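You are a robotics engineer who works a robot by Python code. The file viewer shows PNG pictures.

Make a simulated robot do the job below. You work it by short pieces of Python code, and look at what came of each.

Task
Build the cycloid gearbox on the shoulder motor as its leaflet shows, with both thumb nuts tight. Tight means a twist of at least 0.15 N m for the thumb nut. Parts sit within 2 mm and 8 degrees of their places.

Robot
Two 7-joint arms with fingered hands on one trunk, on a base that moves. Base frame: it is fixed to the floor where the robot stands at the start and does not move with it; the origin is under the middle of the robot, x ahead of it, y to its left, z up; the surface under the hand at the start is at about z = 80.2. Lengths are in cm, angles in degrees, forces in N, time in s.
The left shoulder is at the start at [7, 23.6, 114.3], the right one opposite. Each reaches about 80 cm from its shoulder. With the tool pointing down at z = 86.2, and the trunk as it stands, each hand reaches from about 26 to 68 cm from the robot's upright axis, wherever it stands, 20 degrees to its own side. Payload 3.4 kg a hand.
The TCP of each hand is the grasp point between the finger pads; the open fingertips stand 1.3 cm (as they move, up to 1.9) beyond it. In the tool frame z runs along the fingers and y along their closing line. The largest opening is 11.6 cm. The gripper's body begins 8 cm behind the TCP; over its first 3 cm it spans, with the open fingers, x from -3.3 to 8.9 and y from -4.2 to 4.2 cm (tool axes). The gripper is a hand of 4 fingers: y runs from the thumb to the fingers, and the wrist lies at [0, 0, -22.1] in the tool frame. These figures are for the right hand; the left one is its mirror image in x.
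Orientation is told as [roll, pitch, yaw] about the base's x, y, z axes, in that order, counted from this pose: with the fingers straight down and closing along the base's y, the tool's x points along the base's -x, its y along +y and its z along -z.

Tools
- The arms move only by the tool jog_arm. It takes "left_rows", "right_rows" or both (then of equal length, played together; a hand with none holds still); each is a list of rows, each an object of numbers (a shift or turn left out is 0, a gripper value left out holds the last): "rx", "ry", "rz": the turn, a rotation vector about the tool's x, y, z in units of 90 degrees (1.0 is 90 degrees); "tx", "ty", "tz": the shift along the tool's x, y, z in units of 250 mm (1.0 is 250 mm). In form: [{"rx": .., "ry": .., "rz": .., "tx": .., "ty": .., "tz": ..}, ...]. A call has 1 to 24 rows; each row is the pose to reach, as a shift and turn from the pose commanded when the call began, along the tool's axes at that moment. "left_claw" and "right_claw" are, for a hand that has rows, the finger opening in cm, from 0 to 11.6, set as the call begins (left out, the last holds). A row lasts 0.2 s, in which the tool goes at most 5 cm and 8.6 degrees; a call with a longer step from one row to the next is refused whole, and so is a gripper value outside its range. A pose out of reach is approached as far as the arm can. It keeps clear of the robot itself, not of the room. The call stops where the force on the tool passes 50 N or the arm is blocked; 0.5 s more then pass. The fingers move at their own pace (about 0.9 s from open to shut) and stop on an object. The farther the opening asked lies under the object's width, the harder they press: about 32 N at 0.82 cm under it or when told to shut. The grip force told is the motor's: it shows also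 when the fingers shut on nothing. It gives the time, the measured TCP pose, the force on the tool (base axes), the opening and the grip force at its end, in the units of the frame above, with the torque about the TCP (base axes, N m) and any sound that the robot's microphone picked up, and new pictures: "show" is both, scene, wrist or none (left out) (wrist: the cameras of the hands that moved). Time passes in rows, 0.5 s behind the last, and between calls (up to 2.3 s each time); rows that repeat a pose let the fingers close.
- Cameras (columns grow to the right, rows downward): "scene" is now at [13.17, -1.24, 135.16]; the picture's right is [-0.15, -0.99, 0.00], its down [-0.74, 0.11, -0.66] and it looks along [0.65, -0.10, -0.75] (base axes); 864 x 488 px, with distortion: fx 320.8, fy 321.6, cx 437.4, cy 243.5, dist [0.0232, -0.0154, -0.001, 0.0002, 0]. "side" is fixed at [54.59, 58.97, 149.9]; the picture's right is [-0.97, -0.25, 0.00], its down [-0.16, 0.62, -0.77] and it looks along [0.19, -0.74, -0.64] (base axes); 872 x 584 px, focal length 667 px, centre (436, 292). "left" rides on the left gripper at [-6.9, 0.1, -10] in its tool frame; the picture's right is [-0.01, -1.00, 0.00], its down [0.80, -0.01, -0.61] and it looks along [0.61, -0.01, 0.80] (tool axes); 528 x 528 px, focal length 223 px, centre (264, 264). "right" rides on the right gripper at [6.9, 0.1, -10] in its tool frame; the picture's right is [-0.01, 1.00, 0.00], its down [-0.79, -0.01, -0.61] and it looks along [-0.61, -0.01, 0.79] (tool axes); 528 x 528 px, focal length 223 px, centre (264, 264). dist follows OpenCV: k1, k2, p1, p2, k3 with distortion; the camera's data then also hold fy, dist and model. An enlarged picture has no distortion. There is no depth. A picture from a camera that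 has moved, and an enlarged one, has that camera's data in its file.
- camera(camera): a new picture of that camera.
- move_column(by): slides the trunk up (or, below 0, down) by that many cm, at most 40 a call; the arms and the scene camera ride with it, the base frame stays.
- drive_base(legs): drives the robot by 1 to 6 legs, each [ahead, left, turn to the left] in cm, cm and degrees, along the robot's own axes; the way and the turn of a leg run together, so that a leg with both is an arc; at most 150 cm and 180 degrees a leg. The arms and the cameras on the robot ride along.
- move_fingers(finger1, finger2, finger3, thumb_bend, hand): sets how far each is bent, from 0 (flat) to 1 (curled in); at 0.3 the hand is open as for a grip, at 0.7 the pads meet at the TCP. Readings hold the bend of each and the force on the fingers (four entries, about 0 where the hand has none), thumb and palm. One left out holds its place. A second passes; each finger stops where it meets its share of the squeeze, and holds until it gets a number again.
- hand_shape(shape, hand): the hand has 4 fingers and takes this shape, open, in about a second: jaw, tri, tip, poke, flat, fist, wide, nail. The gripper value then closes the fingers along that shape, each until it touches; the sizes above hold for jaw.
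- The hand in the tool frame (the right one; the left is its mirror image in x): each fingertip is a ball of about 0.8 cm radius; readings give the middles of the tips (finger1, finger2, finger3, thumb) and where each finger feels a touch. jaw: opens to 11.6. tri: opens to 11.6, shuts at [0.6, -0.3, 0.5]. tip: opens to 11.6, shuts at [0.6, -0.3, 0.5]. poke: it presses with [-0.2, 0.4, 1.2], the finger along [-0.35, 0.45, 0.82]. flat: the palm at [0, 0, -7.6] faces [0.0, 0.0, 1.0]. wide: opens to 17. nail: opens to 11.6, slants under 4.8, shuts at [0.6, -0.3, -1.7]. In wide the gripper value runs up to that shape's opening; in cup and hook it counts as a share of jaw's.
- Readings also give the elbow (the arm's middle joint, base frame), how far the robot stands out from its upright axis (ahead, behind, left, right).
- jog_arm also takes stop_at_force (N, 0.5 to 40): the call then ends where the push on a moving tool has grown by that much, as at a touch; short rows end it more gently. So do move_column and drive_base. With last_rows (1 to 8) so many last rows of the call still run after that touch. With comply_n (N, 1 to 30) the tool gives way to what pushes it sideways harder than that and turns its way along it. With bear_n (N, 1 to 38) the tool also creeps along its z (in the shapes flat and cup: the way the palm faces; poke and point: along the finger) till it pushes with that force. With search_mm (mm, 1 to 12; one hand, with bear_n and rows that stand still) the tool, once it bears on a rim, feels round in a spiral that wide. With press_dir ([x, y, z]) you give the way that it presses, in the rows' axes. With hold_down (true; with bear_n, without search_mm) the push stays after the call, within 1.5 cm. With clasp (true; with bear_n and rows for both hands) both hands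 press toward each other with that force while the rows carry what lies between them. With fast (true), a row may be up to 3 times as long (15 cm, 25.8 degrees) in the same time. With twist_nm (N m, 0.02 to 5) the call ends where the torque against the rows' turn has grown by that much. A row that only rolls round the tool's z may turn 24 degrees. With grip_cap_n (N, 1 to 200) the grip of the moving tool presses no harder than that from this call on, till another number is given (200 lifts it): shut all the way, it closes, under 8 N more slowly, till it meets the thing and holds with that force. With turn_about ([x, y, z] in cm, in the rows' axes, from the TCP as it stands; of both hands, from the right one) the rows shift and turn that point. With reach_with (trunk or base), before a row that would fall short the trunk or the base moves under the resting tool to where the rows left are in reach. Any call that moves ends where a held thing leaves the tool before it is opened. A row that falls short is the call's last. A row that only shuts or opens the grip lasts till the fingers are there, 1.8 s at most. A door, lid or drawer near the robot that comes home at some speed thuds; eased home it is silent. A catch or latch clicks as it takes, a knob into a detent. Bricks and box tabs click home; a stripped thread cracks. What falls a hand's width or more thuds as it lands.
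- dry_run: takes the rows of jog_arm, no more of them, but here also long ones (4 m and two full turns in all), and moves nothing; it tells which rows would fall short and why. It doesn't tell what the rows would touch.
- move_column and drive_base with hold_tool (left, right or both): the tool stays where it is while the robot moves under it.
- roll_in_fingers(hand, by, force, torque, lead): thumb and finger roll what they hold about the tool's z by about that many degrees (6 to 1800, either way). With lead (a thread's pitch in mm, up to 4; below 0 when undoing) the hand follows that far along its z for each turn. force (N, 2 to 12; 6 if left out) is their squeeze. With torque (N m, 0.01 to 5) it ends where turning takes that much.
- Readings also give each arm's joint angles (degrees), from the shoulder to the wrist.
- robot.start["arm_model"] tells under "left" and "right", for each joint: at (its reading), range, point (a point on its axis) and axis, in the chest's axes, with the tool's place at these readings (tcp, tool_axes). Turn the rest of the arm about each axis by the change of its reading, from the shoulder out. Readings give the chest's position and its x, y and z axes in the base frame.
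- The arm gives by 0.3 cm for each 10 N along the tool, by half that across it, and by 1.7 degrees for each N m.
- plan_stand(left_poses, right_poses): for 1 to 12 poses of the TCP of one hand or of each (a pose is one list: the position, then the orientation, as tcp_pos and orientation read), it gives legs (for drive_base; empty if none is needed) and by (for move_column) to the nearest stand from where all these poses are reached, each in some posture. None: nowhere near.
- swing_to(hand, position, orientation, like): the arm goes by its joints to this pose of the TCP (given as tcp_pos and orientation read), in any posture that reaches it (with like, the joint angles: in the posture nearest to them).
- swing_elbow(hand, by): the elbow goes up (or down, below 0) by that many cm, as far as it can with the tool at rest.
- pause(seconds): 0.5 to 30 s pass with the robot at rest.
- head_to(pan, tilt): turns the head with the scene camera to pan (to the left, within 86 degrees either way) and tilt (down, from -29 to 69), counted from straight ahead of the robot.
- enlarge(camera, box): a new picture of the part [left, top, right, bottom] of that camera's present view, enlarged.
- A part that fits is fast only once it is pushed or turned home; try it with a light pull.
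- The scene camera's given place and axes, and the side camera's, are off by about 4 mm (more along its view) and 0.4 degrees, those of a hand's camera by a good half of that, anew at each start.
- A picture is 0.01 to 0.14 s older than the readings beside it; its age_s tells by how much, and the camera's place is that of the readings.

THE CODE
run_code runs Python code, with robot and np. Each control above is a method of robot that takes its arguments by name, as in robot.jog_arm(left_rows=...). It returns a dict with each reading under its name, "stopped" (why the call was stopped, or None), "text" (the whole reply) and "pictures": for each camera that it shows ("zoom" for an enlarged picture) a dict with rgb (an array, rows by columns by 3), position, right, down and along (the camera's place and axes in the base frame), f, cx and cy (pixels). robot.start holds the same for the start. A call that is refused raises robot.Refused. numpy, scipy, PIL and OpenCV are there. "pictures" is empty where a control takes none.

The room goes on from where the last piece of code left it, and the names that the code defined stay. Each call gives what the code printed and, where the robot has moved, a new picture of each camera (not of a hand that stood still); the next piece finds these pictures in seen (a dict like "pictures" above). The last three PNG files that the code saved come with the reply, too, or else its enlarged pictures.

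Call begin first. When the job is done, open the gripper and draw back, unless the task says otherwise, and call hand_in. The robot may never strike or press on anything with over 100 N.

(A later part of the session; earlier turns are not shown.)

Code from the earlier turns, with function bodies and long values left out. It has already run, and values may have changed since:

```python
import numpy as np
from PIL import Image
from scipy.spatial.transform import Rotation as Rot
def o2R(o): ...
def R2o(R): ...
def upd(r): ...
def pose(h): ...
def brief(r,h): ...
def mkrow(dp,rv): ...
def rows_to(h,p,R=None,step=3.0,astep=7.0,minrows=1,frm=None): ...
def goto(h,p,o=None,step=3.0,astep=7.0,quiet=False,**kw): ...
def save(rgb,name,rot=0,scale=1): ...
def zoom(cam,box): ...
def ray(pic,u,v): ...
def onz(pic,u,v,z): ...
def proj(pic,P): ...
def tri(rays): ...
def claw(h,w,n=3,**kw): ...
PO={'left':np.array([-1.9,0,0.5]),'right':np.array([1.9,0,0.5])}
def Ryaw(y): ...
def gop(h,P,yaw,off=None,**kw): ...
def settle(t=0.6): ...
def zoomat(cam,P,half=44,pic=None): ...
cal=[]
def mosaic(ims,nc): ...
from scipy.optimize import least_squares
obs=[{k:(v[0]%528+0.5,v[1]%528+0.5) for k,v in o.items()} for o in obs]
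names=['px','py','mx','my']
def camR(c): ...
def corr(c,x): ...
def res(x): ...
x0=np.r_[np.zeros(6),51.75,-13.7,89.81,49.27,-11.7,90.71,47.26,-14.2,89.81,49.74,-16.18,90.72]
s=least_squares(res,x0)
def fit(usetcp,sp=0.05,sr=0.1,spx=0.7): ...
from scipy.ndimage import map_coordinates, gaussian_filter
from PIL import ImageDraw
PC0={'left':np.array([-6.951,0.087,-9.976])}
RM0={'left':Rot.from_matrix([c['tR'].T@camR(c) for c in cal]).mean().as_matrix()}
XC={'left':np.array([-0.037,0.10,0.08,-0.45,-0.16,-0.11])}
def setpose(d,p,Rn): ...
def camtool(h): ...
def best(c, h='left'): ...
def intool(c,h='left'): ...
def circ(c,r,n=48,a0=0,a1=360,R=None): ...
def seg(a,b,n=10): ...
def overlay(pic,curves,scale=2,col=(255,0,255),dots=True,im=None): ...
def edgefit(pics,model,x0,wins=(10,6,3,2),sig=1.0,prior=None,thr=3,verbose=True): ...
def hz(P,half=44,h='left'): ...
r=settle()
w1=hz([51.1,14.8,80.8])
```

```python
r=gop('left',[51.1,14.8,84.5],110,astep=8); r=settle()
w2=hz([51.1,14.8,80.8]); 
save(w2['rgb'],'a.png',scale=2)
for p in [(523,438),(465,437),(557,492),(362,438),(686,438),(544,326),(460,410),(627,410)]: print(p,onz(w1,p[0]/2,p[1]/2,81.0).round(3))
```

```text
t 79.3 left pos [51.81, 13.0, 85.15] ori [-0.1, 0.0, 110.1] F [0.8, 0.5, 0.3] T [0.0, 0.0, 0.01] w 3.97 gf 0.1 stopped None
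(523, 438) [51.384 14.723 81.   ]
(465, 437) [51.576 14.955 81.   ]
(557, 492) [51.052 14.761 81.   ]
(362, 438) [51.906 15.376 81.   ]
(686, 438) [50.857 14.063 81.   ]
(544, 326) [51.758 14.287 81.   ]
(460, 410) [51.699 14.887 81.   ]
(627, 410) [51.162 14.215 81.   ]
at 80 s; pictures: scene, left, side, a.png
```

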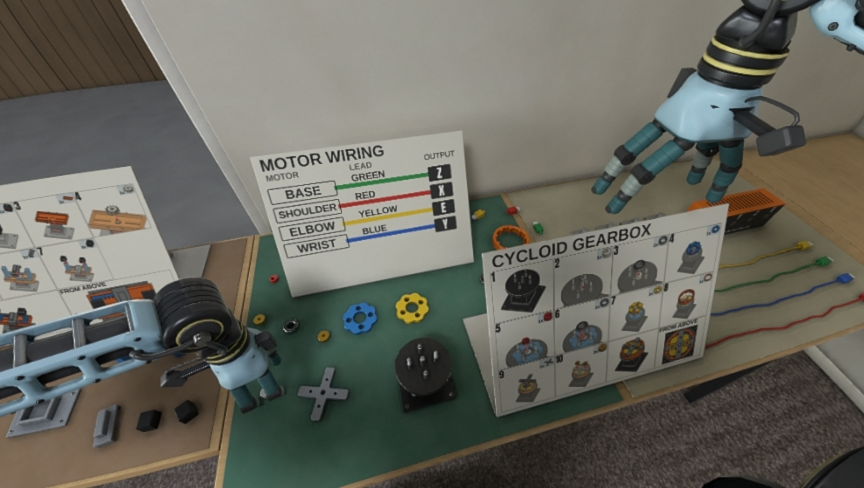

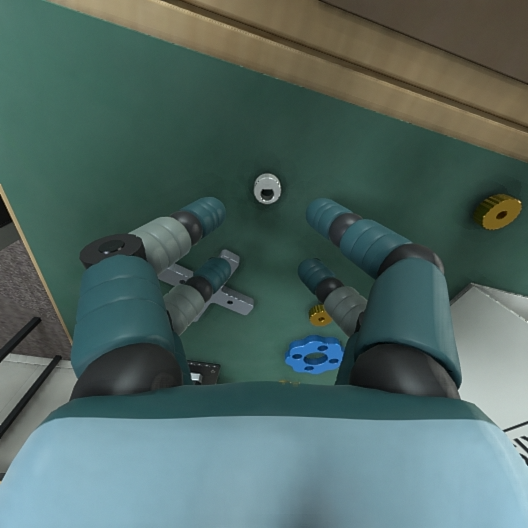

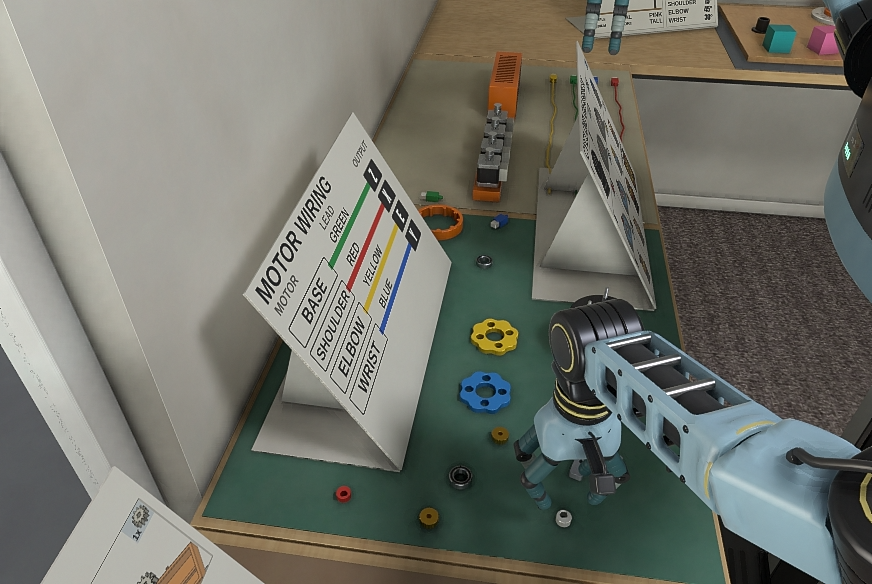

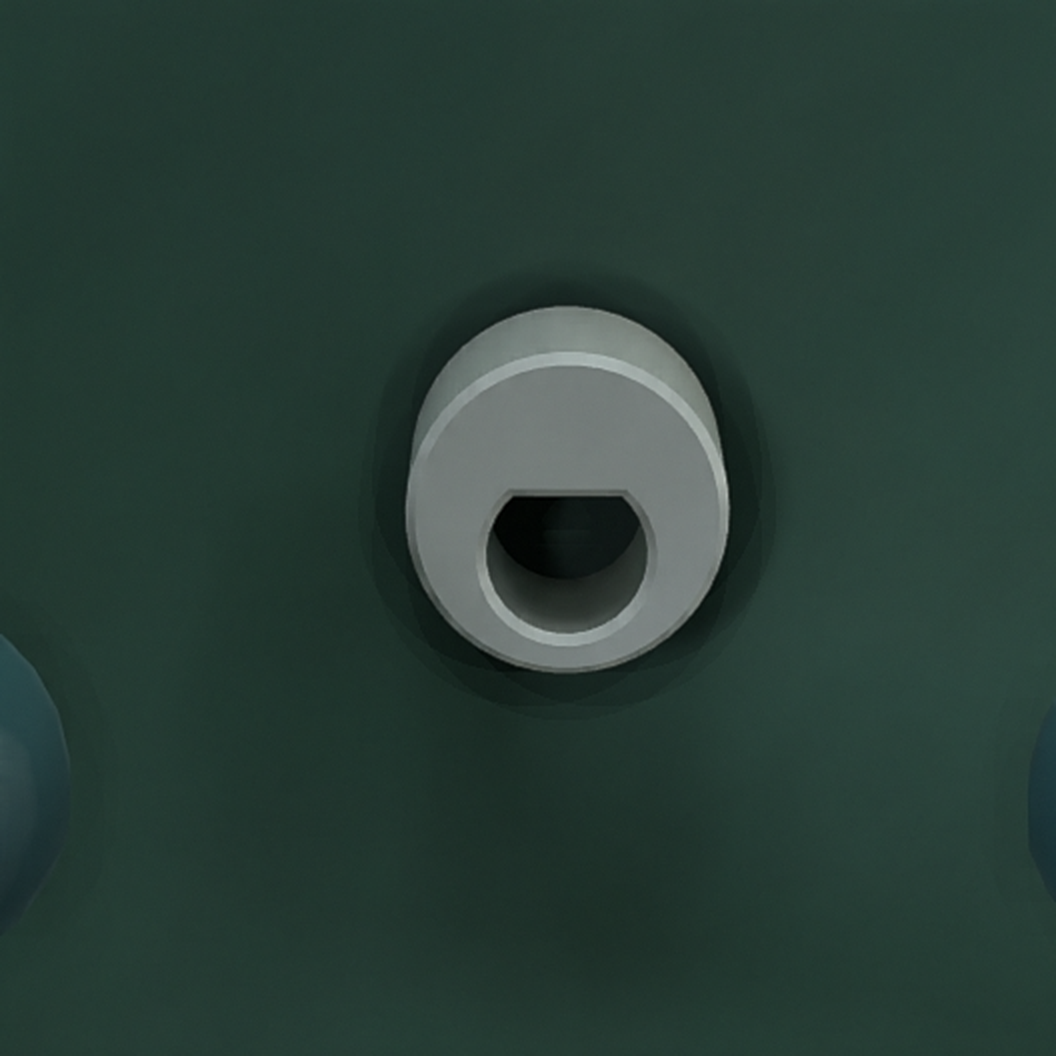

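```python
for a,b in [((465,437),(622,496)),((557,492),(513,496)),((523,438),(567,514))]:
    print(tri([ray(w1,a[0]/2,a[1]/2),ray(w2,b[0]/2,b[1]/2)]))
def Rz(a): return Rot.from_euler('z',a,degrees=True).as_matrix()
def toward(pic,c,R=np.eye(3)):
    d=R.T@(np.array(pic['position'])-np.array(c)); return np.degrees(np.arctan2(d[1],d[0]))
def cam_curves(pic,c,R,Ro,rb,fl,e,h,ch=0.04,skip=None):
    # c: centre of the top face; R: x along the flat's normal, z up; e: outer centre - bore centre, along x
    c=np.array(c); az=toward(pic,c,R); up=R[:,2]
    cb=c-R[:,0]*e
    al=np.degrees(np.arccos(fl/rb)); hw=np.sqrt(rb*rb-fl*fl)*0.85
    cv=[circ(c-up*ch,Ro,30,az+95,az+265,R), circ(c-up*(h-ch),Ro,24,az-60,az+60,R),
        circ(cb-up*ch,rb,36,al+5,360-al-5,R), seg(cb-up*ch+R@[fl,-hw,0],cb-up*ch+R@[fl,hw,0],14)]
    return cv
def m(x,pic): return cam_curves(pic,x[:3],Rz(x[3]),*x[4:9])
for w in (w1,w2):
    c0=onz(w,*( (523/2,438/2) if w is w1 else (567/2,514/2)),81.05)
    x=edgefit(w,m,[*c0,110,0.84,0.43,0.33,0.2,0.9],wins=(5,3,2),prior=lambda x:[(x[2]-81.05)*1000])
    overlay(w,m(x,w)).save('a.png' if w is w1 else 'b.png')
```

```text
(array([51.54061413, 14.93669156, 80.98533445]), [0.03854112672967164, 0.038541126729672796])
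(array([51.00698795, 14.73802054, 80.98112415]), [0.047957733338631986, 0.0479577333386386])
(array([51.31958941, 14.71967982, 80.89698994]), [0.04576980308014674, 0.045769803080140725])
code19:11: RuntimeWarning: invalid value encountered in arccos
  al=np.degrees(np.arccos(fl/rb)); hw=np.sqrt(rb*rb-fl*fl)*0.85
code19:11: RuntimeWarning: invalid value encountered in sqrt
  al=np.degrees(np.arccos(fl/rb)); hw=np.sqrt(rb*rb-fl*fl)*0.85
fit [ 51.361  14.739  81.05  109.716   0.854   0.426   0.321   0.194   0.835] med res 0.13 n 105
fit [ 51.278  14.707  81.05  110.486   0.862   0.43    0.318   0.202   0.881] med res 0.03 n 105
at 80 s; pictures: a.png, b.png
```

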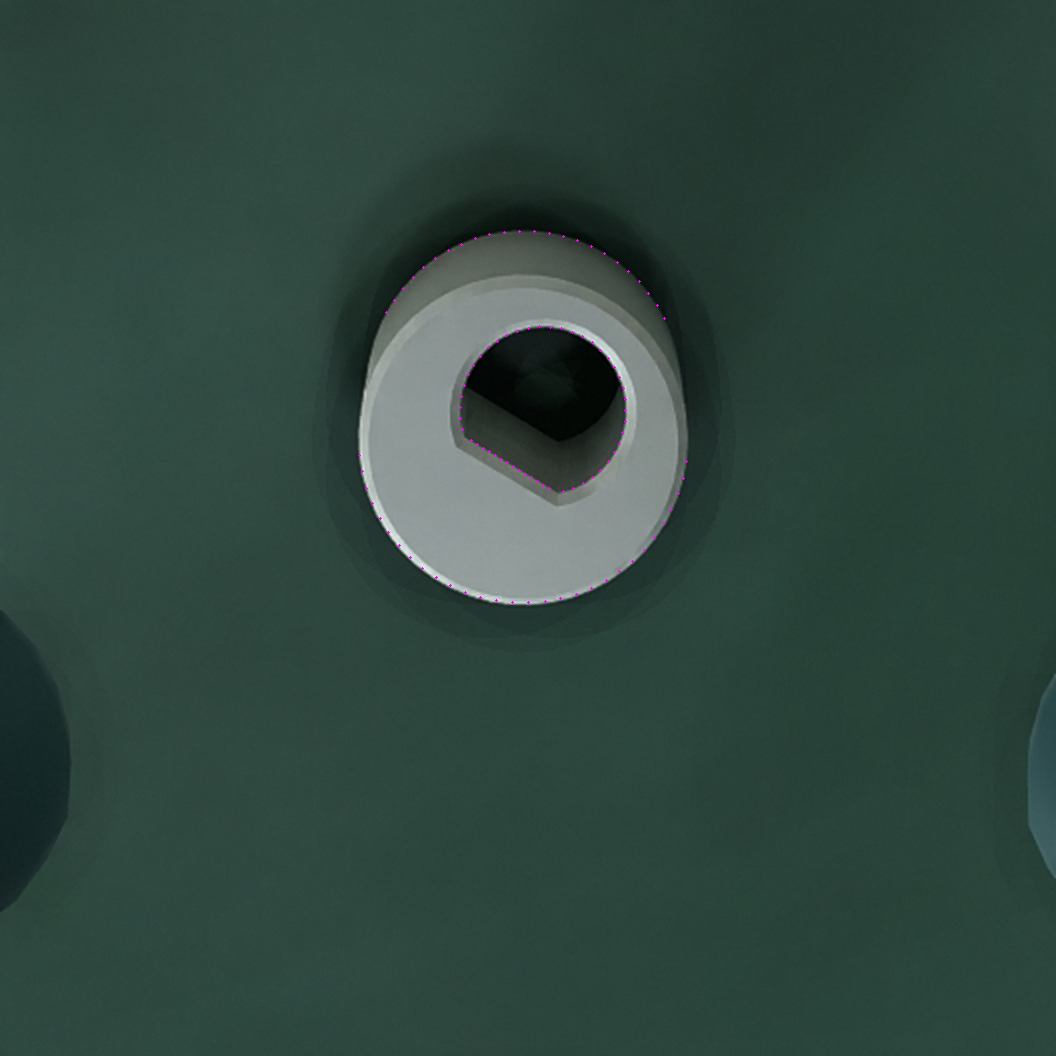

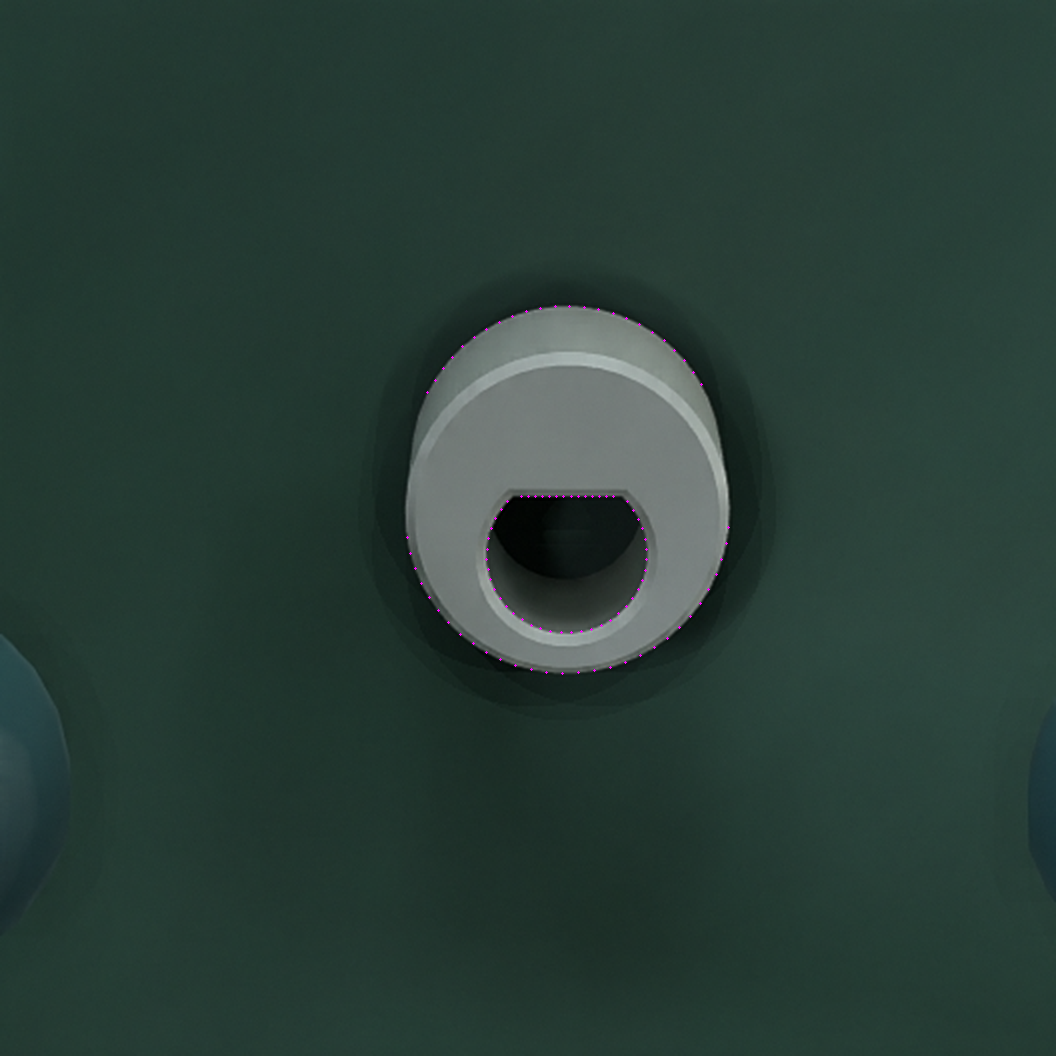

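```python
def rel(h,d=(0,0,0),dyaw=0,n=None,about=None,hold=0,step=1.0,rv=None,**kw):
    # move by d (base axes) from the commanded pose, and turn about the base z through tool point 'about'
    p,R=pose(h); dp=R.T@np.array(d,float); rvv=R.T@(np.array([0,0,dyaw],float) if rv is None else np.array(rv,float))
    if n is None: n=max(1,int(np.ceil(np.linalg.norm(dp)/step)),int(np.ceil(np.linalg.norm(rvv)/7)))
    rows=[mkrow(dp*i/n,rvv*i/n) for i in range(1,n+1)]; rows+=[rows[-1]]*hold
    if about is not None: kw['turn_about']=[float(a) for a in about]
    return upd(robot.jog_arm(**{h+'_rows':rows},**kw))
r=claw('left',3.0)
r=gop('left',[51.32,14.72,84.5],-25,astep=8); r=settle()
r=gop('left',[51.32,14.72,82.0],-25,step=1); r=settle(); brief(r,'left')
r=rel('left',[0,0,-1.4],n=14,stop_at_force=2.0); print(r['text'])
r=settle(); brief(r,'left'); print(r['left_finger forces'])
w3=hz([51.32,14.72,81.0]); x=edgefit(w3,m,[51.32,14.72,81.05,110,0.85,0.425,0.32,0.2,0.88],wins=(20,10,5,3,2),prior=lambda x:[(x[4]-0.85)*1e4,(x[5]-.425)*1e4,(x[6]-.32)*1e4,(x[7]-.2)*1e4,(x[8]-.88)*1e3])
print(w3['tR'].T@(x[:3]-w3['tp']))
overlay(w3,m(x,w3)).save('a.png')
```

```text
t 85.0 left pos [49.44, 15.59, 84.92] ori [0.0, -0.1, -25.0] F [-0.5, -0.2, 0.4] T [0.01, -0.02, 0.01] w 2.99 gf 0.0 stopped None
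t 86.8 left pos [49.66, 15.65, 82.43] ori [0.0, -0.1, -24.9] F [0.0, -0.2, 0.2] T [0.03, -0.02, 0.02] w 2.99 gf 0.1 stopped None
t 87.4 left pos [49.67, 15.63, 82.44] ori [0.0, -0.2, -24.9] F [0.5, 0.7, -0.1] T [-0.01, 0.0, -0.01] w 2.99 gf 0.1 stopped None
t: 90.1
left_tcp_pos: [49.56, 15.69, 81.48]
left_orientation: [0.1, -0.1, -24.9]
left_wrist_force: [0.4, -0.4, 1.3]
left_torque: [0.04, -0.03, 0.01]
left_grip_width: 3.08
left_gripper_force: 0.0
left_shape: tip
left_bend: [0.6, 0.6, 0.6, 0.59]
left_finger forces: [0.6, 0.6, 0.1, 0.1, 0.0, 0.0]
left_fingertips: [[-1.97, 2.31, 0.51], [1.96, 2.25, 0.46], [1.86, -2.23, 0.37], [-1.91, -2.28, 0.33]]
left_touch: [[-1.91, 2.48, 1.39], [1.91, 2.49, 1.36], -, -]
left_joint angles: [75.8, 71.2, -110.6, 122.0, -113.9, 64.4, -57.8]
left_elbow: [32.82, 36.77, 117.84]
right_tcp_pos: [56.21, -45.02, 115.65]
right_orientation: [0.0, 0.1, 0.2]
right_wrist_force: [-0.3, 0.0, -1.0]
right_torque: [0.02, 0.01, -0.01]
right_grip_width: 11.61
right_gripper_force: 0.1
right_shape: jaw
right_bend: [0.3, 0.3, 0.3, 0.3]
right_finger forces: [0.1, 0.1, 0.0, 0.1, 0.1, 0.0]
right_fingertips: [[1.96, 6.6, 0.49], [-1.93, 6.58, 0.52], [-1.93, -6.55, 0.47], [1.85, -6.64, 0.49]]
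right_joint angles: [143.9, 68.6, -123.2, 107.6, -67.6, 101.8, 125.7]
right_elbow: [30.52, -60.4, 130.58]
left joints allow a turn about the tool's z of: [110.0, -230.0]
trunk travel left (down, up): [-72.3, 21.7]
robot x, y, heading: [14.93, -12.03, -0.2]
stands out: [46.1, 26.3, 55.5, 55.4]
chest position: [15.19, -12.19, 121.77]
chest axes: [[1.0, 0.0021, -0.002], [-0.0021, 1.0, 0.0002], [0.002, -0.0002, 1.0]]
head pan, tilt: [-8.6, 48.6]
stopped in row 11 (left hand): the force on the tool changed by as much as was asked; the commanded pose now lies on the row's line, as far along as the tool got
t 90.7 left pos [49.55, 15.69, 81.47] ori [0.0, -0.2, -24.9] F [-0.2, -0.2, 1.2] T [0.04, -0.02, -0.02] w 3.09 gf 0.2 stopped None
[0.4, 0.4, 0.0, 0.0, 0.1, 0.0]
fit [ 51.335  14.777  81.121 110.348   0.85    0.425   0.32    0.2     0.88 ] med res 0.02 n 109
[-1.88058542 -0.0110069   0.41665597]
at 91 s; pictures: scene, left, side, a.png
```

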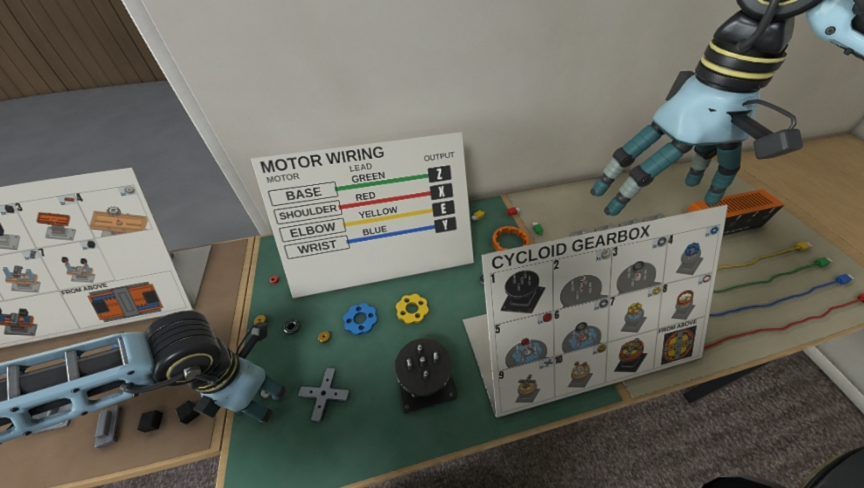

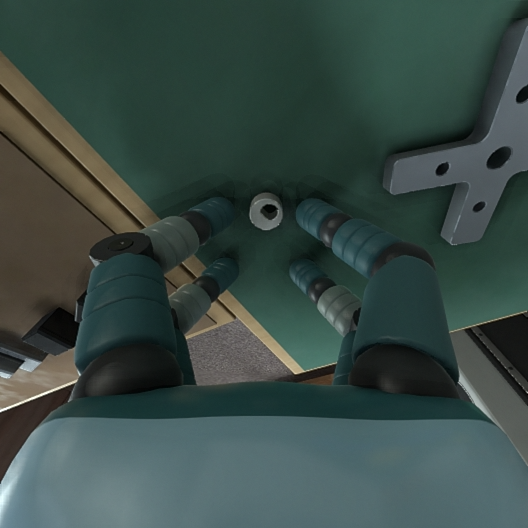

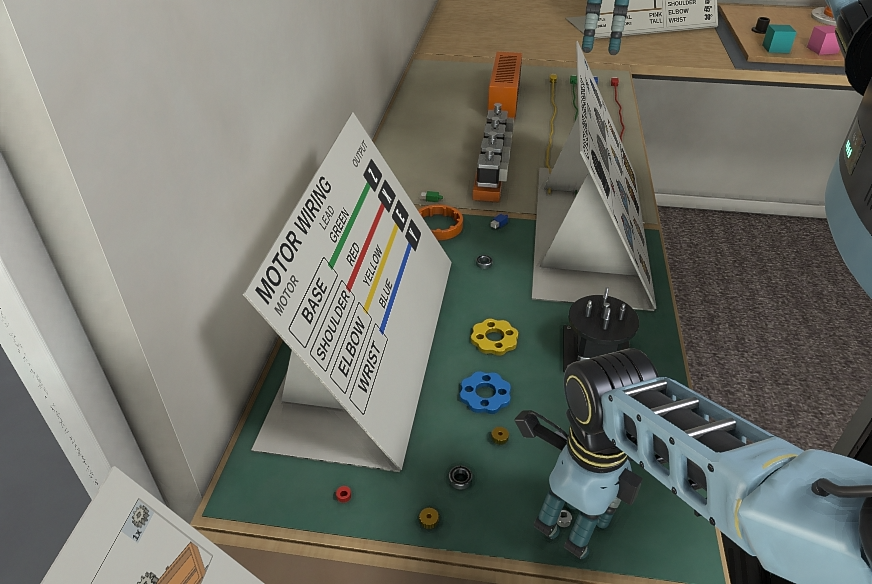

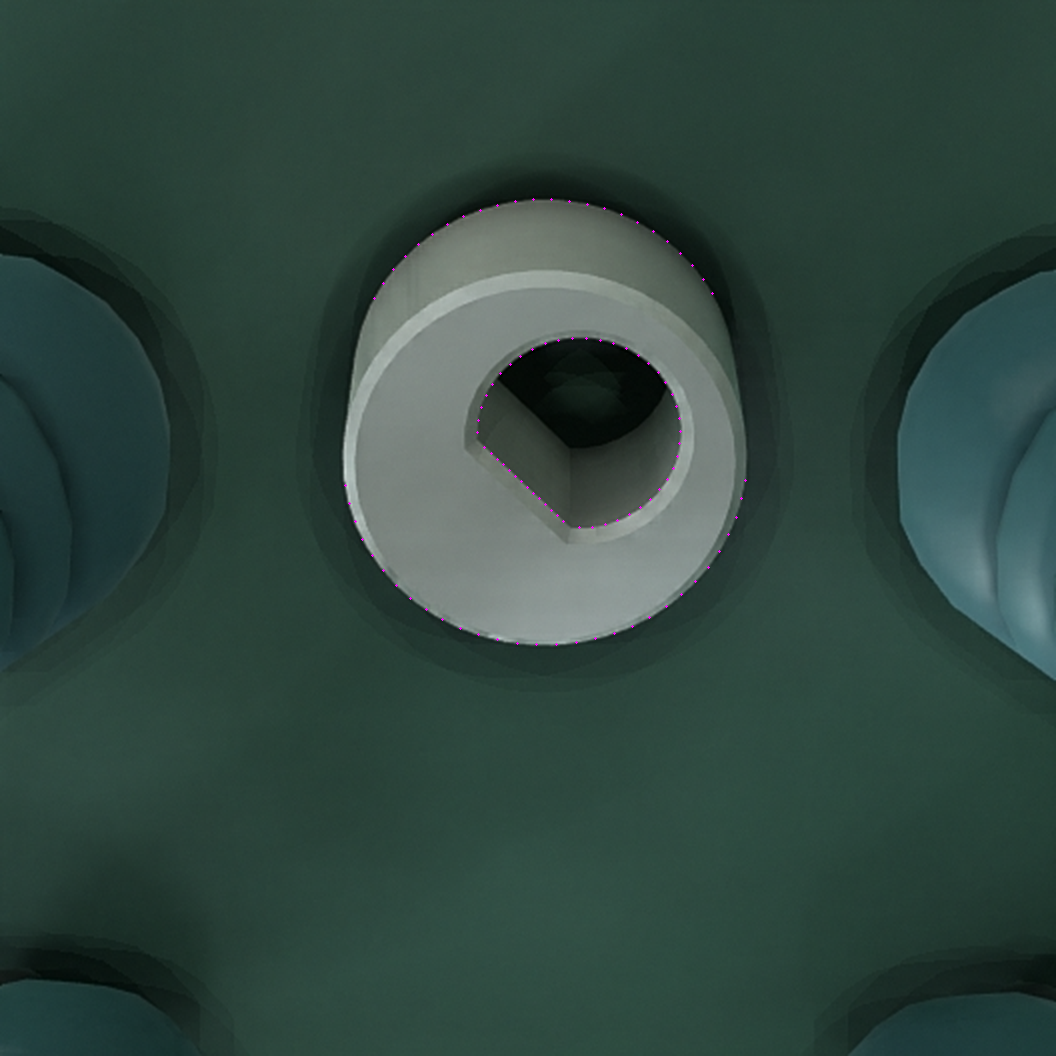

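```python
def fing(r,h='left'): print(' w',r[h+'_grip_width'],'gf',r[h+'_gripper_force'],'ff',r[h+'_finger forces'],'tips',r[h+'_fingertips'],'touch',r.get(h+'_touch'))
r=claw('left',0,n=8,grip_cap_n=7); brief(r,'left'); fing(r)
r=settle(); fing(r)
CAMD=(0.85,0.425,0.32,0.2,0.88)
def Rpart(x): return Rot.from_rotvec([x[4],x[5],0],degrees=True).as_matrix()@Rz(x[3])
def mcam(e):
    def mm(x,pic):
        cv=cam_curves(pic,x[:3],Rpart(x),0.85,0.425,0.32,e,0.88)
        c=np.array(x[:3]); R=Rpart(x); az=toward(pic,c,R)
        cv[0]=circ(c-R[:,2]*0.04,0.85,24,az+120,az+240,R)
        return cv
    return mm
w4=hz([51.32,14.72,81.0]); x=edgefit(w4,mcam(0.2),[51.33,14.77,81.1,110,0,0],wins=(20,10,5,3,2)); print(w4['tR'].T@(x[:3]-w4['tp']))
a=overlay(w4,mcam(0.2)(x,w4),scale=1)
r=rel('left',[0,0,2.0],n=5); r=settle(); brief(r,'left'); fing(r)
w5=hz(x[:3]+[0,0,2]); x=edgefit(w5,mcam(0.2),[*(w5['tp']+w5['tR']@w4['tR'].T@(x[:3]-w4['tp'])),*x[3:]],wins=(20,10,5,3,2)); print(w5['tR'].T@(x[:3]-w5['tp']))
b=overlay(w5,mcam(0.2)(x,w5),scale=1)
save(np.hstack([a,b]),'a.png',scale=1.3)
```

```text
t 93.1 left pos [49.56, 15.71, 81.52] ori [0.0, -0.2, -24.9] F [-0.4, 0.4, 1.2] T [-0.02, 0.02, -0.01] w 1.06 gf 6.8 stopped None
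 w 1.06 gf 6.8 ff [6.1, 0.1, 0.0, 0.0, 6.4, 0.0] tips [[-1.94, 1.49, 0.52], [1.86, 0.3, 0.32], [1.95, -0.93, 0.32], [-1.9, -1.4, 0.33]] touch [[-1.8, 0.83, 0.62], None, None, [-1.92, -0.86, 0.62]]
 w 1.06 gf 7.4 ff [6.2, 0.0, 0.0, 0.1, 6.2, 0.1] tips [[-1.94, 1.49, 0.52], [1.86, 0.3, 0.32], [1.95, -0.93, 0.32], [-1.9, -1.4, 0.33]] touch [[-1.89, 0.79, 0.55], None, None, [-1.87, -0.81, 0.58]]
fit [ 51.348  14.82   81.122 110.12    0.184   0.215] med res 0.05 n 97
[-1.87761695  0.01029879  0.4603403 ]
t 95.8 left pos [49.81, 15.54, 83.46] ori [0.0, -0.2, -24.9] F [-0.5, 0.5, -1.1] T [-0.01, -0.03, 0.02] w 0.74 gf 6.6 stopped None
 w 0.74 gf 6.6 ff [4.4, 0.0, 0.1, 0.0, 5.9, 0.1] tips [[-1.92, 0.81, 0.33], [1.86, 0.3, 0.32], [1.95, -0.93, 0.32], [-1.92, -1.13, 0.4]] touch [[-1.85, 0.27, 0.65], None, None, [-1.76, -1.24, 1.36]]
fit [52.734 14.185 85.939 67.214 -3.144 19.938] med res 0.97 n 30
[-3.27351378 -0.02510457 -2.37299478]
at 96 s; pictures: scene, left, side, a.png
```

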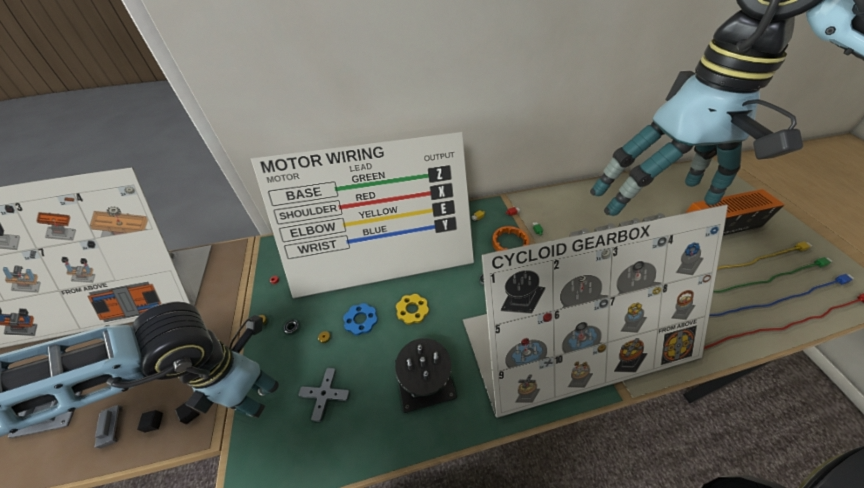

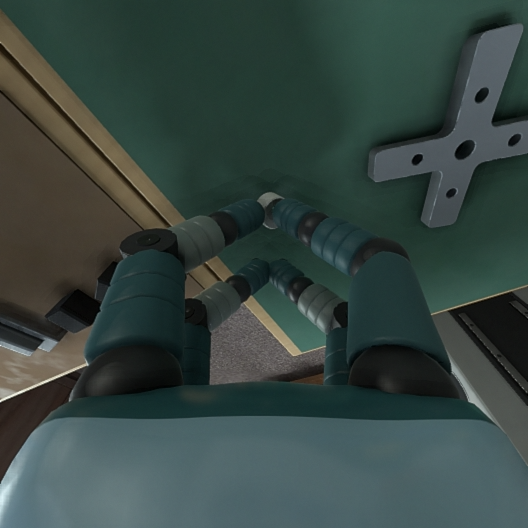

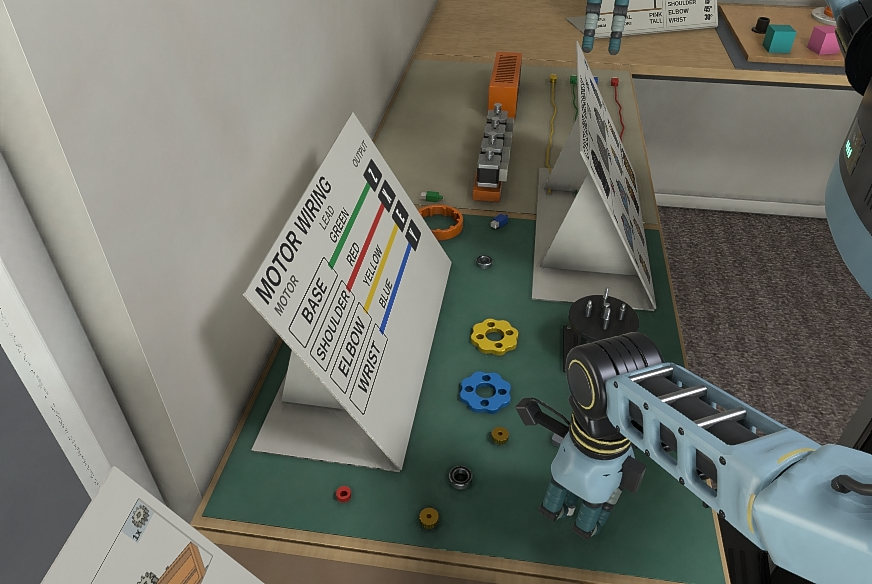

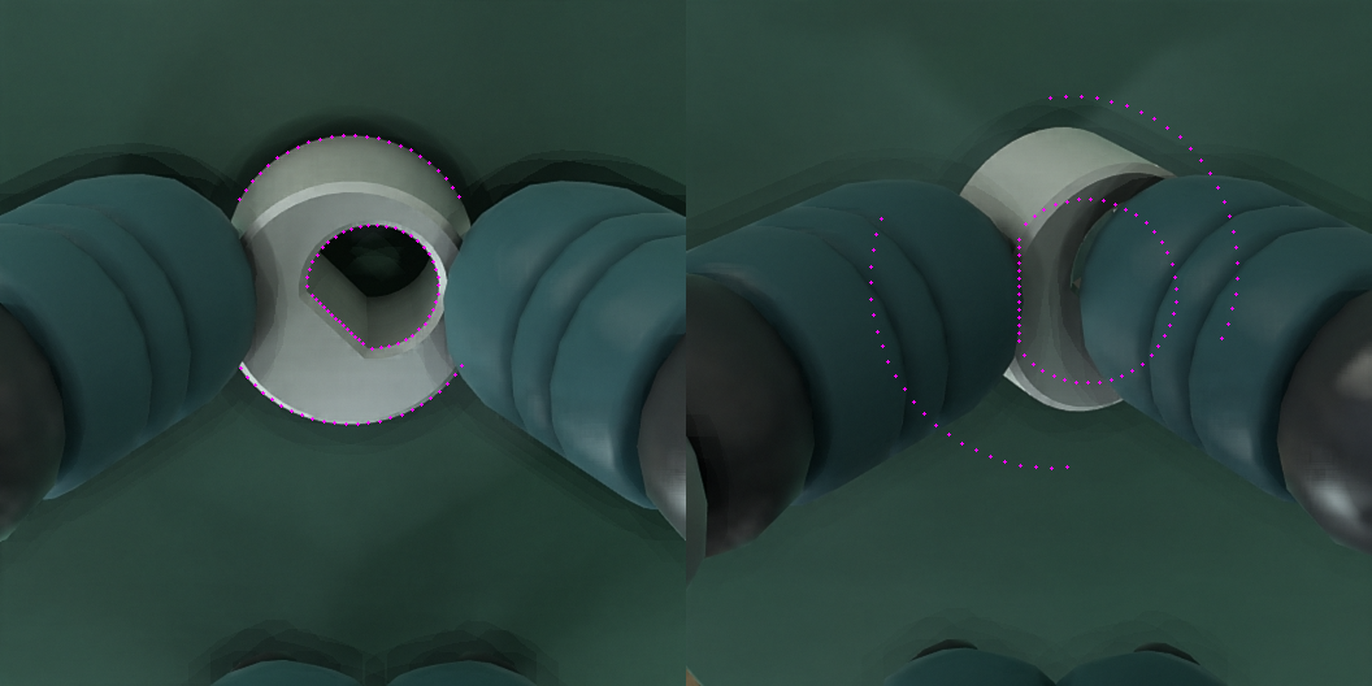

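```python
wt=intool(w5)
# tool frame: z is down. Part frame: z up
def Rt_part(tx,yaw,ty=0): return Rot.from_euler('xy',[tx,ty],degrees=True).as_matrix()@w4['tR'].T@Rz(yaw)
def mt(x,pic):
    R=Rt_part(x[3],110,x[4]); c=np.array(x[:3]); up=R[:,2]
    return [circ(c-up*0.04,0.85,60,0,360,R),circ(c-up*0.84,0.85,60,0,360,R),circ(c-R[:,0]*0.2,0.465,40,0,360,R)]
s=1/1.3
P=[(1003,376),(1030,395),(1060,409),(1085,410),(1122,402),(1160,172),(1130,172),(1080,195),(1045,240)]
B=[(962,191),(985,158),(1020,136),(1060,127),(1085,131)]
def rs(x):
    cv=mt(x,wt); o=[]
    R=Rt_part(x[3],110,x[4]); c=np.array(x[:3]); up=R[:,2]
    for pts,cc in ((P[2:],circ(c-up*0.04,0.85,720,0,360,R)),(B[:4],circ(c-up*0.84,0.85,720,0,360,R))):
        uv=proj(wt,cc)
        for p in pts: o.append(np.min(np.linalg.norm(uv-[(p[0]-686)*s,p[1]*s],axis=1)))
    return o
bs=min([least_squares(rs,[-1.9,-0.4,0.8,t,0],diff_step=1e-2) for t in (-50,50,-35,35)],key=lambda s:s.cost); print(bs.x,bs.cost)
cv=mt(bs.x,wt); allp=np.vstack(cv); print('lowest',allp[allp[:,2].argmax()])
a=overlay(wt,cv); a.save('a.png')
z=zoomat('scene',[51.3,14.8,82.5],30); save(z['rgb'],'b.png')
z=zoomat('side',[51.3,14.8,82.5],48); save(z['rgb'],'c.png')
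```

```text
[ -1.80683868  -0.5516231    0.71272604 -40.02311543  -4.11644683] 28.193395967419313
lowest [-1.78671379 -0.65863613  1.90278621]
at 96 s; pictures: a.png, b.png, c.png
```

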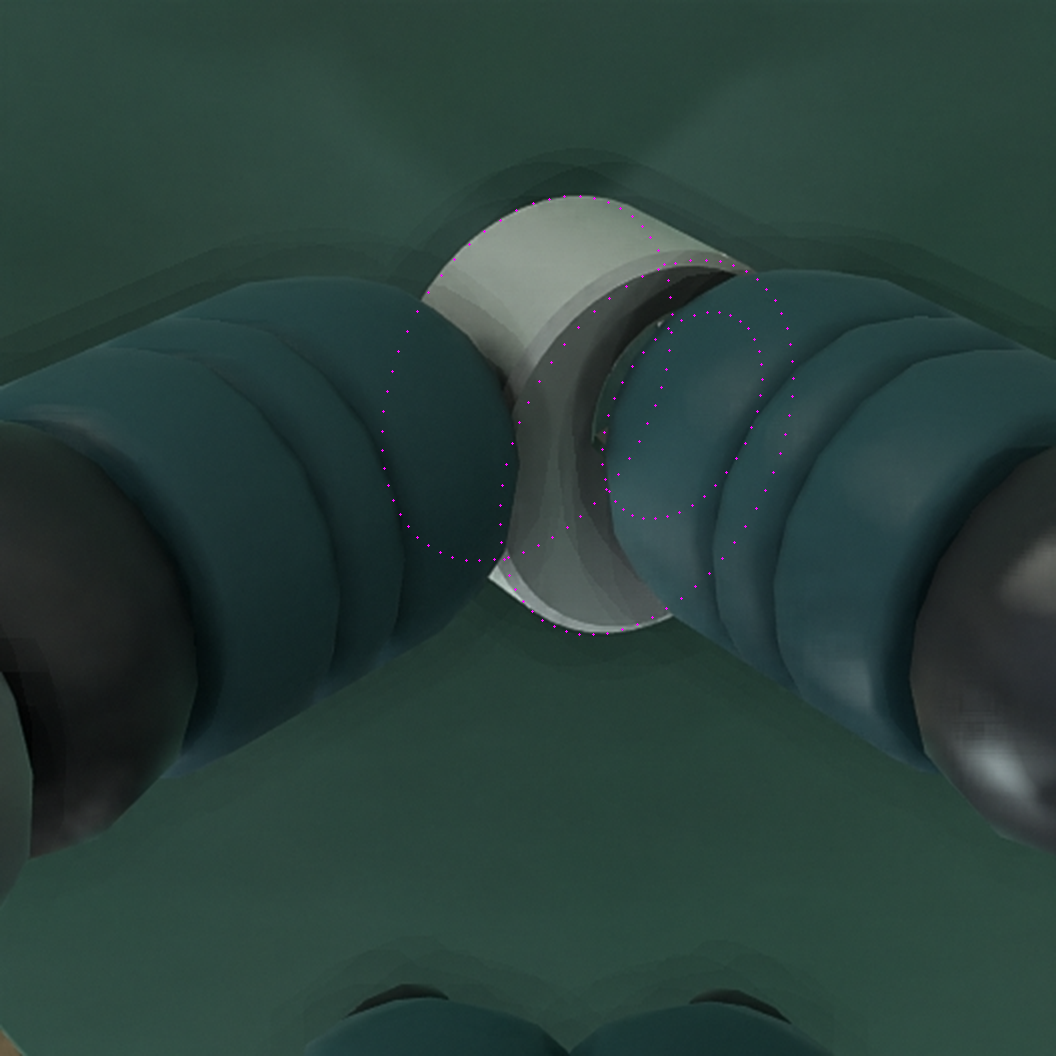

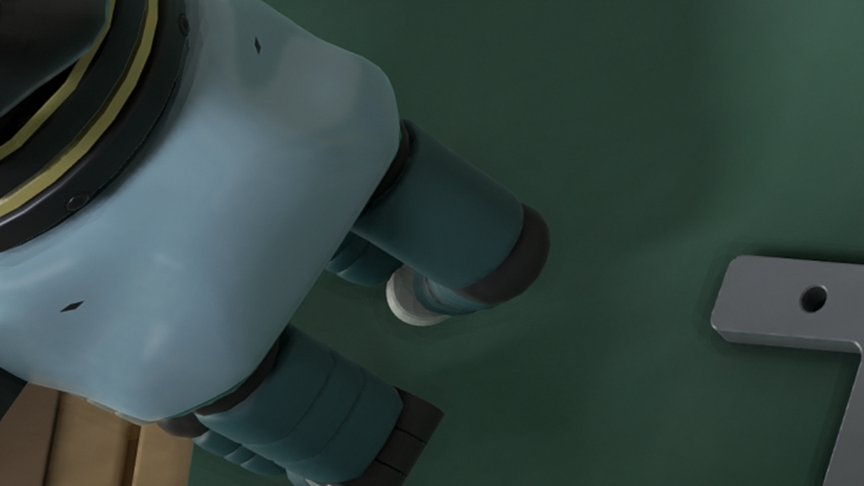

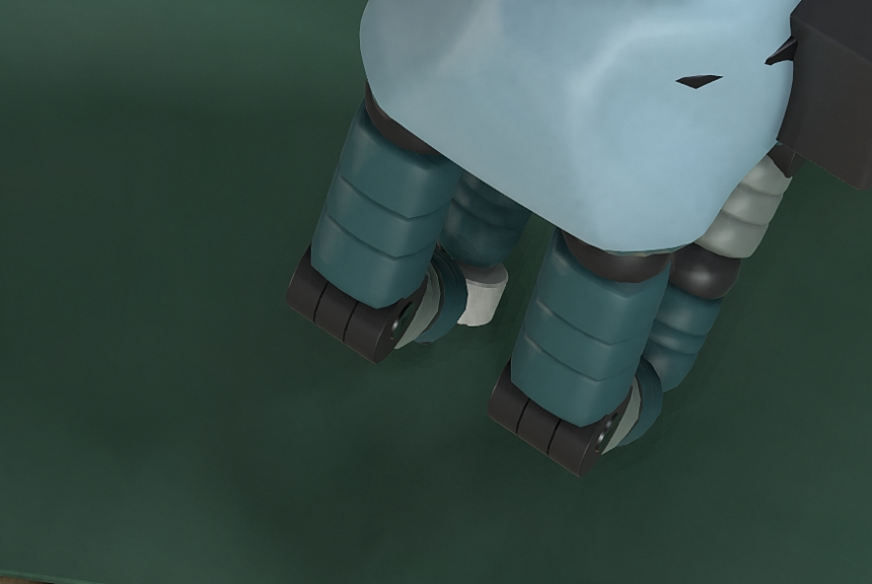

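```python
r=rel('left',[0,0,-1.5],n=15,stop_at_force=1.5); brief(r,'left'); fing(r)
a=hz([51.3,14.8,81.0])
r=claw('left',1.3,n=3); fing(r)
b=hz([51.3,14.8,81.0])
r=claw('left',2.0,n=3); fing(r)
r=claw('left',3.0,n=3); fing(r)
r=settle(); brief(r,'left')
c=hz([51.3,14.8,81.0])
save(np.hstack([a['rgb'],b['rgb'],c['rgb']]),'a.png')
```

```text
t 99.1 left pos [49.67, 15.53, 82.09] ori [0.0, -0.2, -24.9] F [-0.5, 0.1, 0.1] T [-0.02, 0.01, 0.0] w 0.74 gf 7.1 stopped None
 w 0.74 gf 7.1 ff [5.1, 0.0, 0.1, 0.0, 6.1, 0.0] tips [[-1.91, 0.95, 0.27], [1.86, 0.3, 0.32], [1.95, -0.93, 0.32], [-1.92, -1.13, 0.4]] touch [[-1.88, 0.4, 0.6], None, None, [-1.76, -1.19, 1.28]]
 w 1.26 gf 0.2 ff [0.1, 0.1, 0.0, 0.0, 0.4, 0.1] tips [[-1.94, 1.37, 0.45], [1.99, 1.25, 0.47], [1.88, -1.26, 0.41], [-1.86, -1.44, 0.48]] touch [None, None, None, [-1.92, -1.28, 1.27]]
 w 2.0 gf 0.0 ff [0.0, 0.1, 0.0, 0.0, 0.0, 0.0] tips [[-1.91, 1.8, 0.5], [1.86, 1.83, 0.53], [1.86, -1.79, 0.38], [-1.99, -1.8, 0.54]] touch None
 w 2.99 gf 0.1 ff [0.0, 0.0, 0.0, 0.0, 0.1, 0.0] tips [[-1.89, 2.25, 0.5], [1.9, 2.27, 0.44], [1.95, -2.25, 0.4], [-1.9, -2.34, 0.5]] touch None
t 102.9 left pos [49.67, 15.55, 82.06] ori [0.0, -0.2, -24.9] F [0.4, -0.3, 0.6] T [-0.01, 0.0, -0.01] w 2.99 gf 0.0 stopped None
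at 103 s; pictures: scene, left, side, a.png
```

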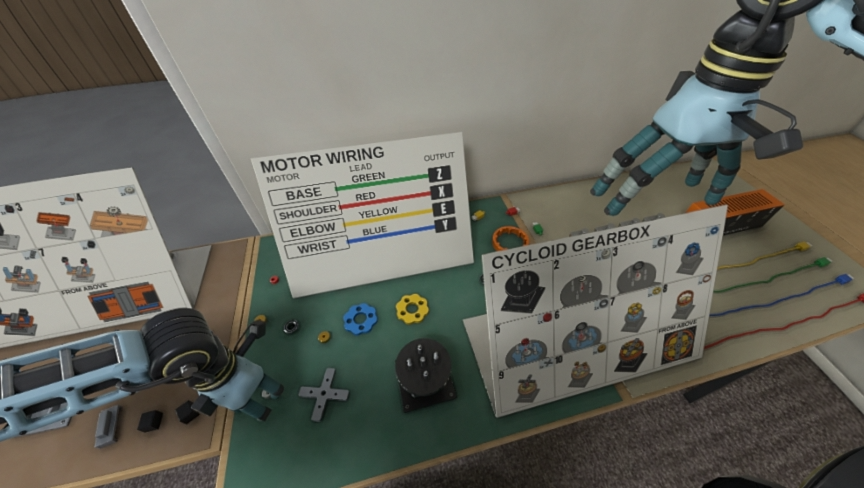

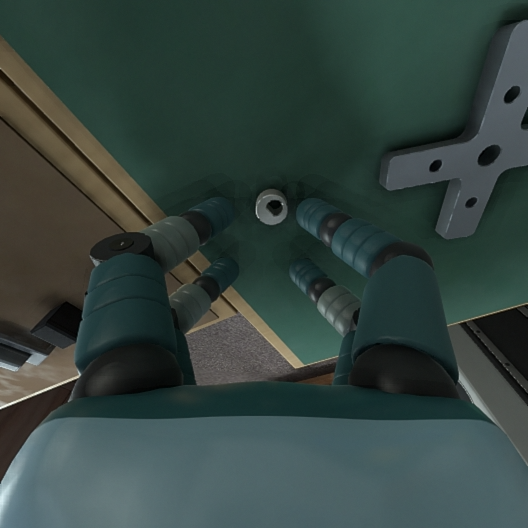

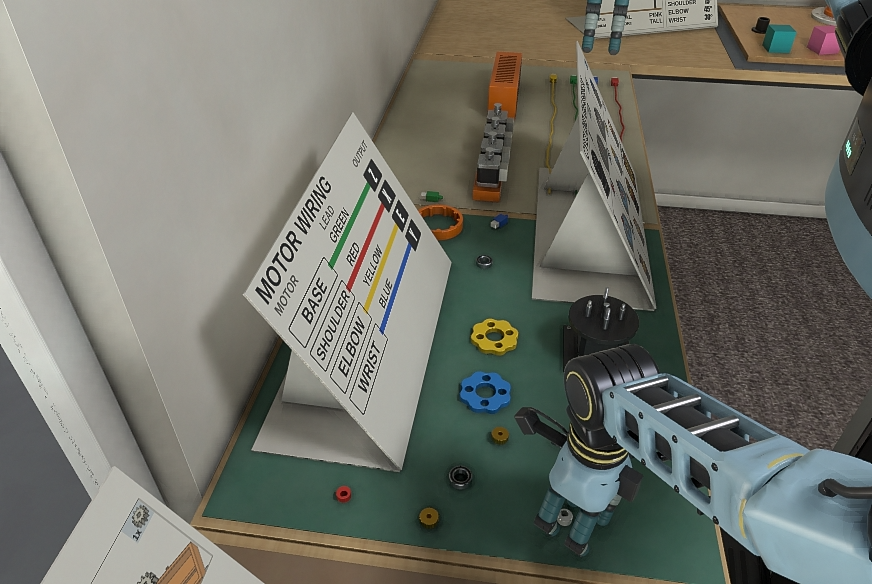

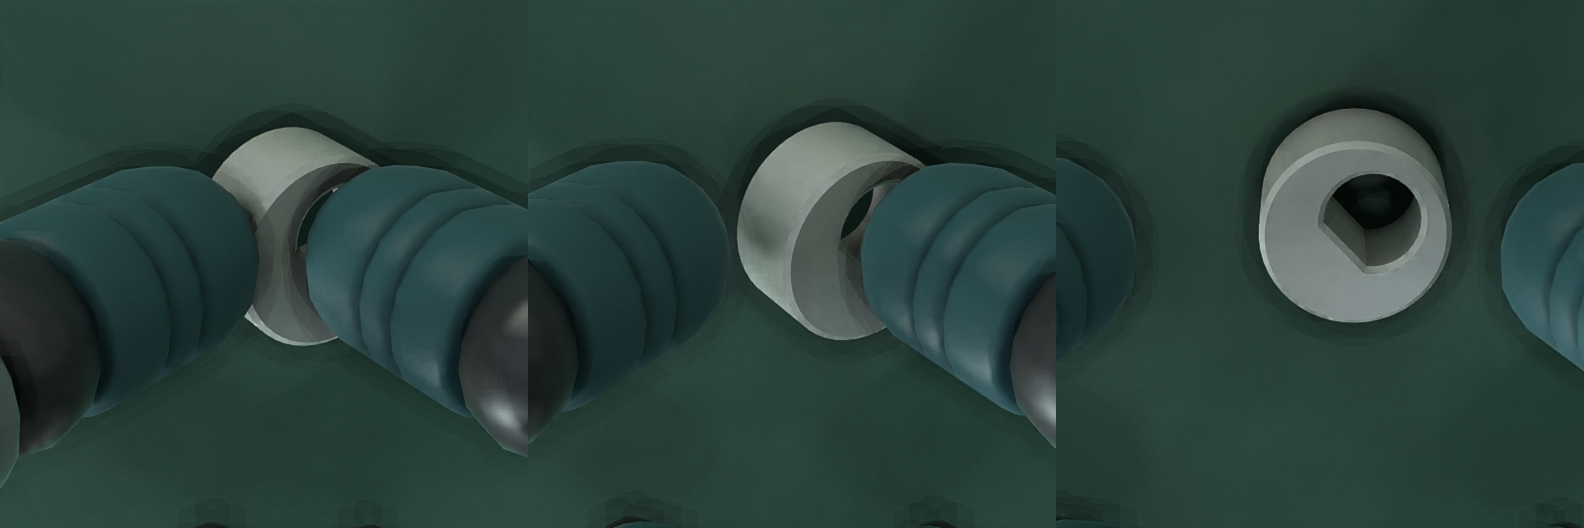

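```python
x=edgefit(c,mcam(0.2),[*onz(c,1355-1056,235,81.1),110,0,0],wins=(10,5,3,2),prior=lambda x:[x[4]*10,x[5]*10]); WC=x.copy()
r=rel('left',[0,0,2.5])
r=upd(robot.hand_shape(shape='nail',hand='left'))
r=claw('left',2.9,n=6); fing(r)
PN=np.array([-1.9,0,-1.72])
r=gop('left',[WC[0],WC[1],82.0],WC[3]-135,off=PN,step=1.5); r=settle(); brief(r,'left')
w=hz(WC[:3]); x=edgefit(w,mcam(0.2),WC,wins=(20,10,5,3,2)); print(w['tR'].T@(x[:3]-w['tp']))
r=rel('left',[0,0,-1.4],n=14,stop_at_force=2.0); brief(r,'left'); fing(r)
r=rel('left',n=5,bear_n=4); brief(r,'left'); fing(r)
w=hz(WC[:3]); x=edgefit(w,mcam(0.2),WC,wins=(20,10,5,3,2)); print(w['tR'].T@(x[:3]-w['tp']))
overlay(w,mcam(0.2)(x,w)).save('a.png')
```

```text
fit [5.12680e+01 1.45010e+01 8.11070e+01 1.08832e+02 8.00000e-03 1.50000e-02] med res 0.02 n 100
 w 2.94 gf 0.0 ff [0.1, 0.0, 0.0, 0.0, 0.1, 0.0] tips [[-1.91, 2.17, -1.66], [1.94, 2.33, -1.63], [1.92, -2.23, -1.78], [-1.87, -2.37, -1.72]] touch None
t 108.9 left pos [49.46, 15.39, 80.32] ori [-0.1, 0.1, -25.9] F [0.5, -0.2, -0.4] T [-0.01, -0.01, 0.0] w 2.94 gf 0.0 stopped None
t 109.5 left pos [49.44, 15.4, 80.33] ori [-0.1, 0.1, -25.9] F [0.1, 0.5, 0.0] T [-0.02, -0.01, 0.01] w 2.94 gf 0.0 stopped None
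fit [ 51.26   14.552  81.147 108.525   0.124   0.341] med res 0.05 n 98
[-1.97742091  0.04865415 -0.81676738]
t 112.6 left pos [49.52, 15.43, 79.37] ori [-0.1, 0.1, -25.9] F [-0.2, -0.4, 1.0] T [0.02, 0.02, -0.01] w 2.97 gf 0.0 stopped stopped in row 13 (left hand): the force on the tool changed by as much as was asked; the commanded pose now lies on the row's line, as far along as the tool got
 w 2.97 gf 0.0 ff [0.3, 0.3, 0.2, 0.0, 0.0, 0.1] tips [[-1.91, 2.17, -1.66], [1.94, 2.33, -1.63], [1.86, -2.22, -1.71], [-1.87, -2.37, -1.72]] touch [[-1.87, 2.08, -0.76], None, [1.75, -2.07, -0.84], None]
t 113.7 left pos [49.5, 15.42, 79.35] ori [0.0, 0.0, -25.9] F [0.2, 0.5, 3.6] T [0.04, -0.02, -0.05] w 2.91 gf 0.1 stopped None
 w 2.91 gf 0.1 ff [1.0, 1.0, 0.9, 0.0, 0.7, 0.1] tips [[-2.0, 2.3, -1.82], [2.0, 2.28, -1.78], [1.83, -2.29, -1.82], [-1.87, -2.27, -1.74]] touch [[-1.91, 2.09, -0.82], [1.73, 2.14, -0.82], [1.93, -2.11, -0.74], [-2.11, -2.1, -0.8]]
fit [5.1260e+01 1.4562e+01 8.1200e+01 1.0849e+02 8.1000e-02 3.5600e-01] med res 0.02 n 98
[-1.90873665  0.02044332 -1.791801  ]
at 114 s; pictures: scene, left, side, a.png
```

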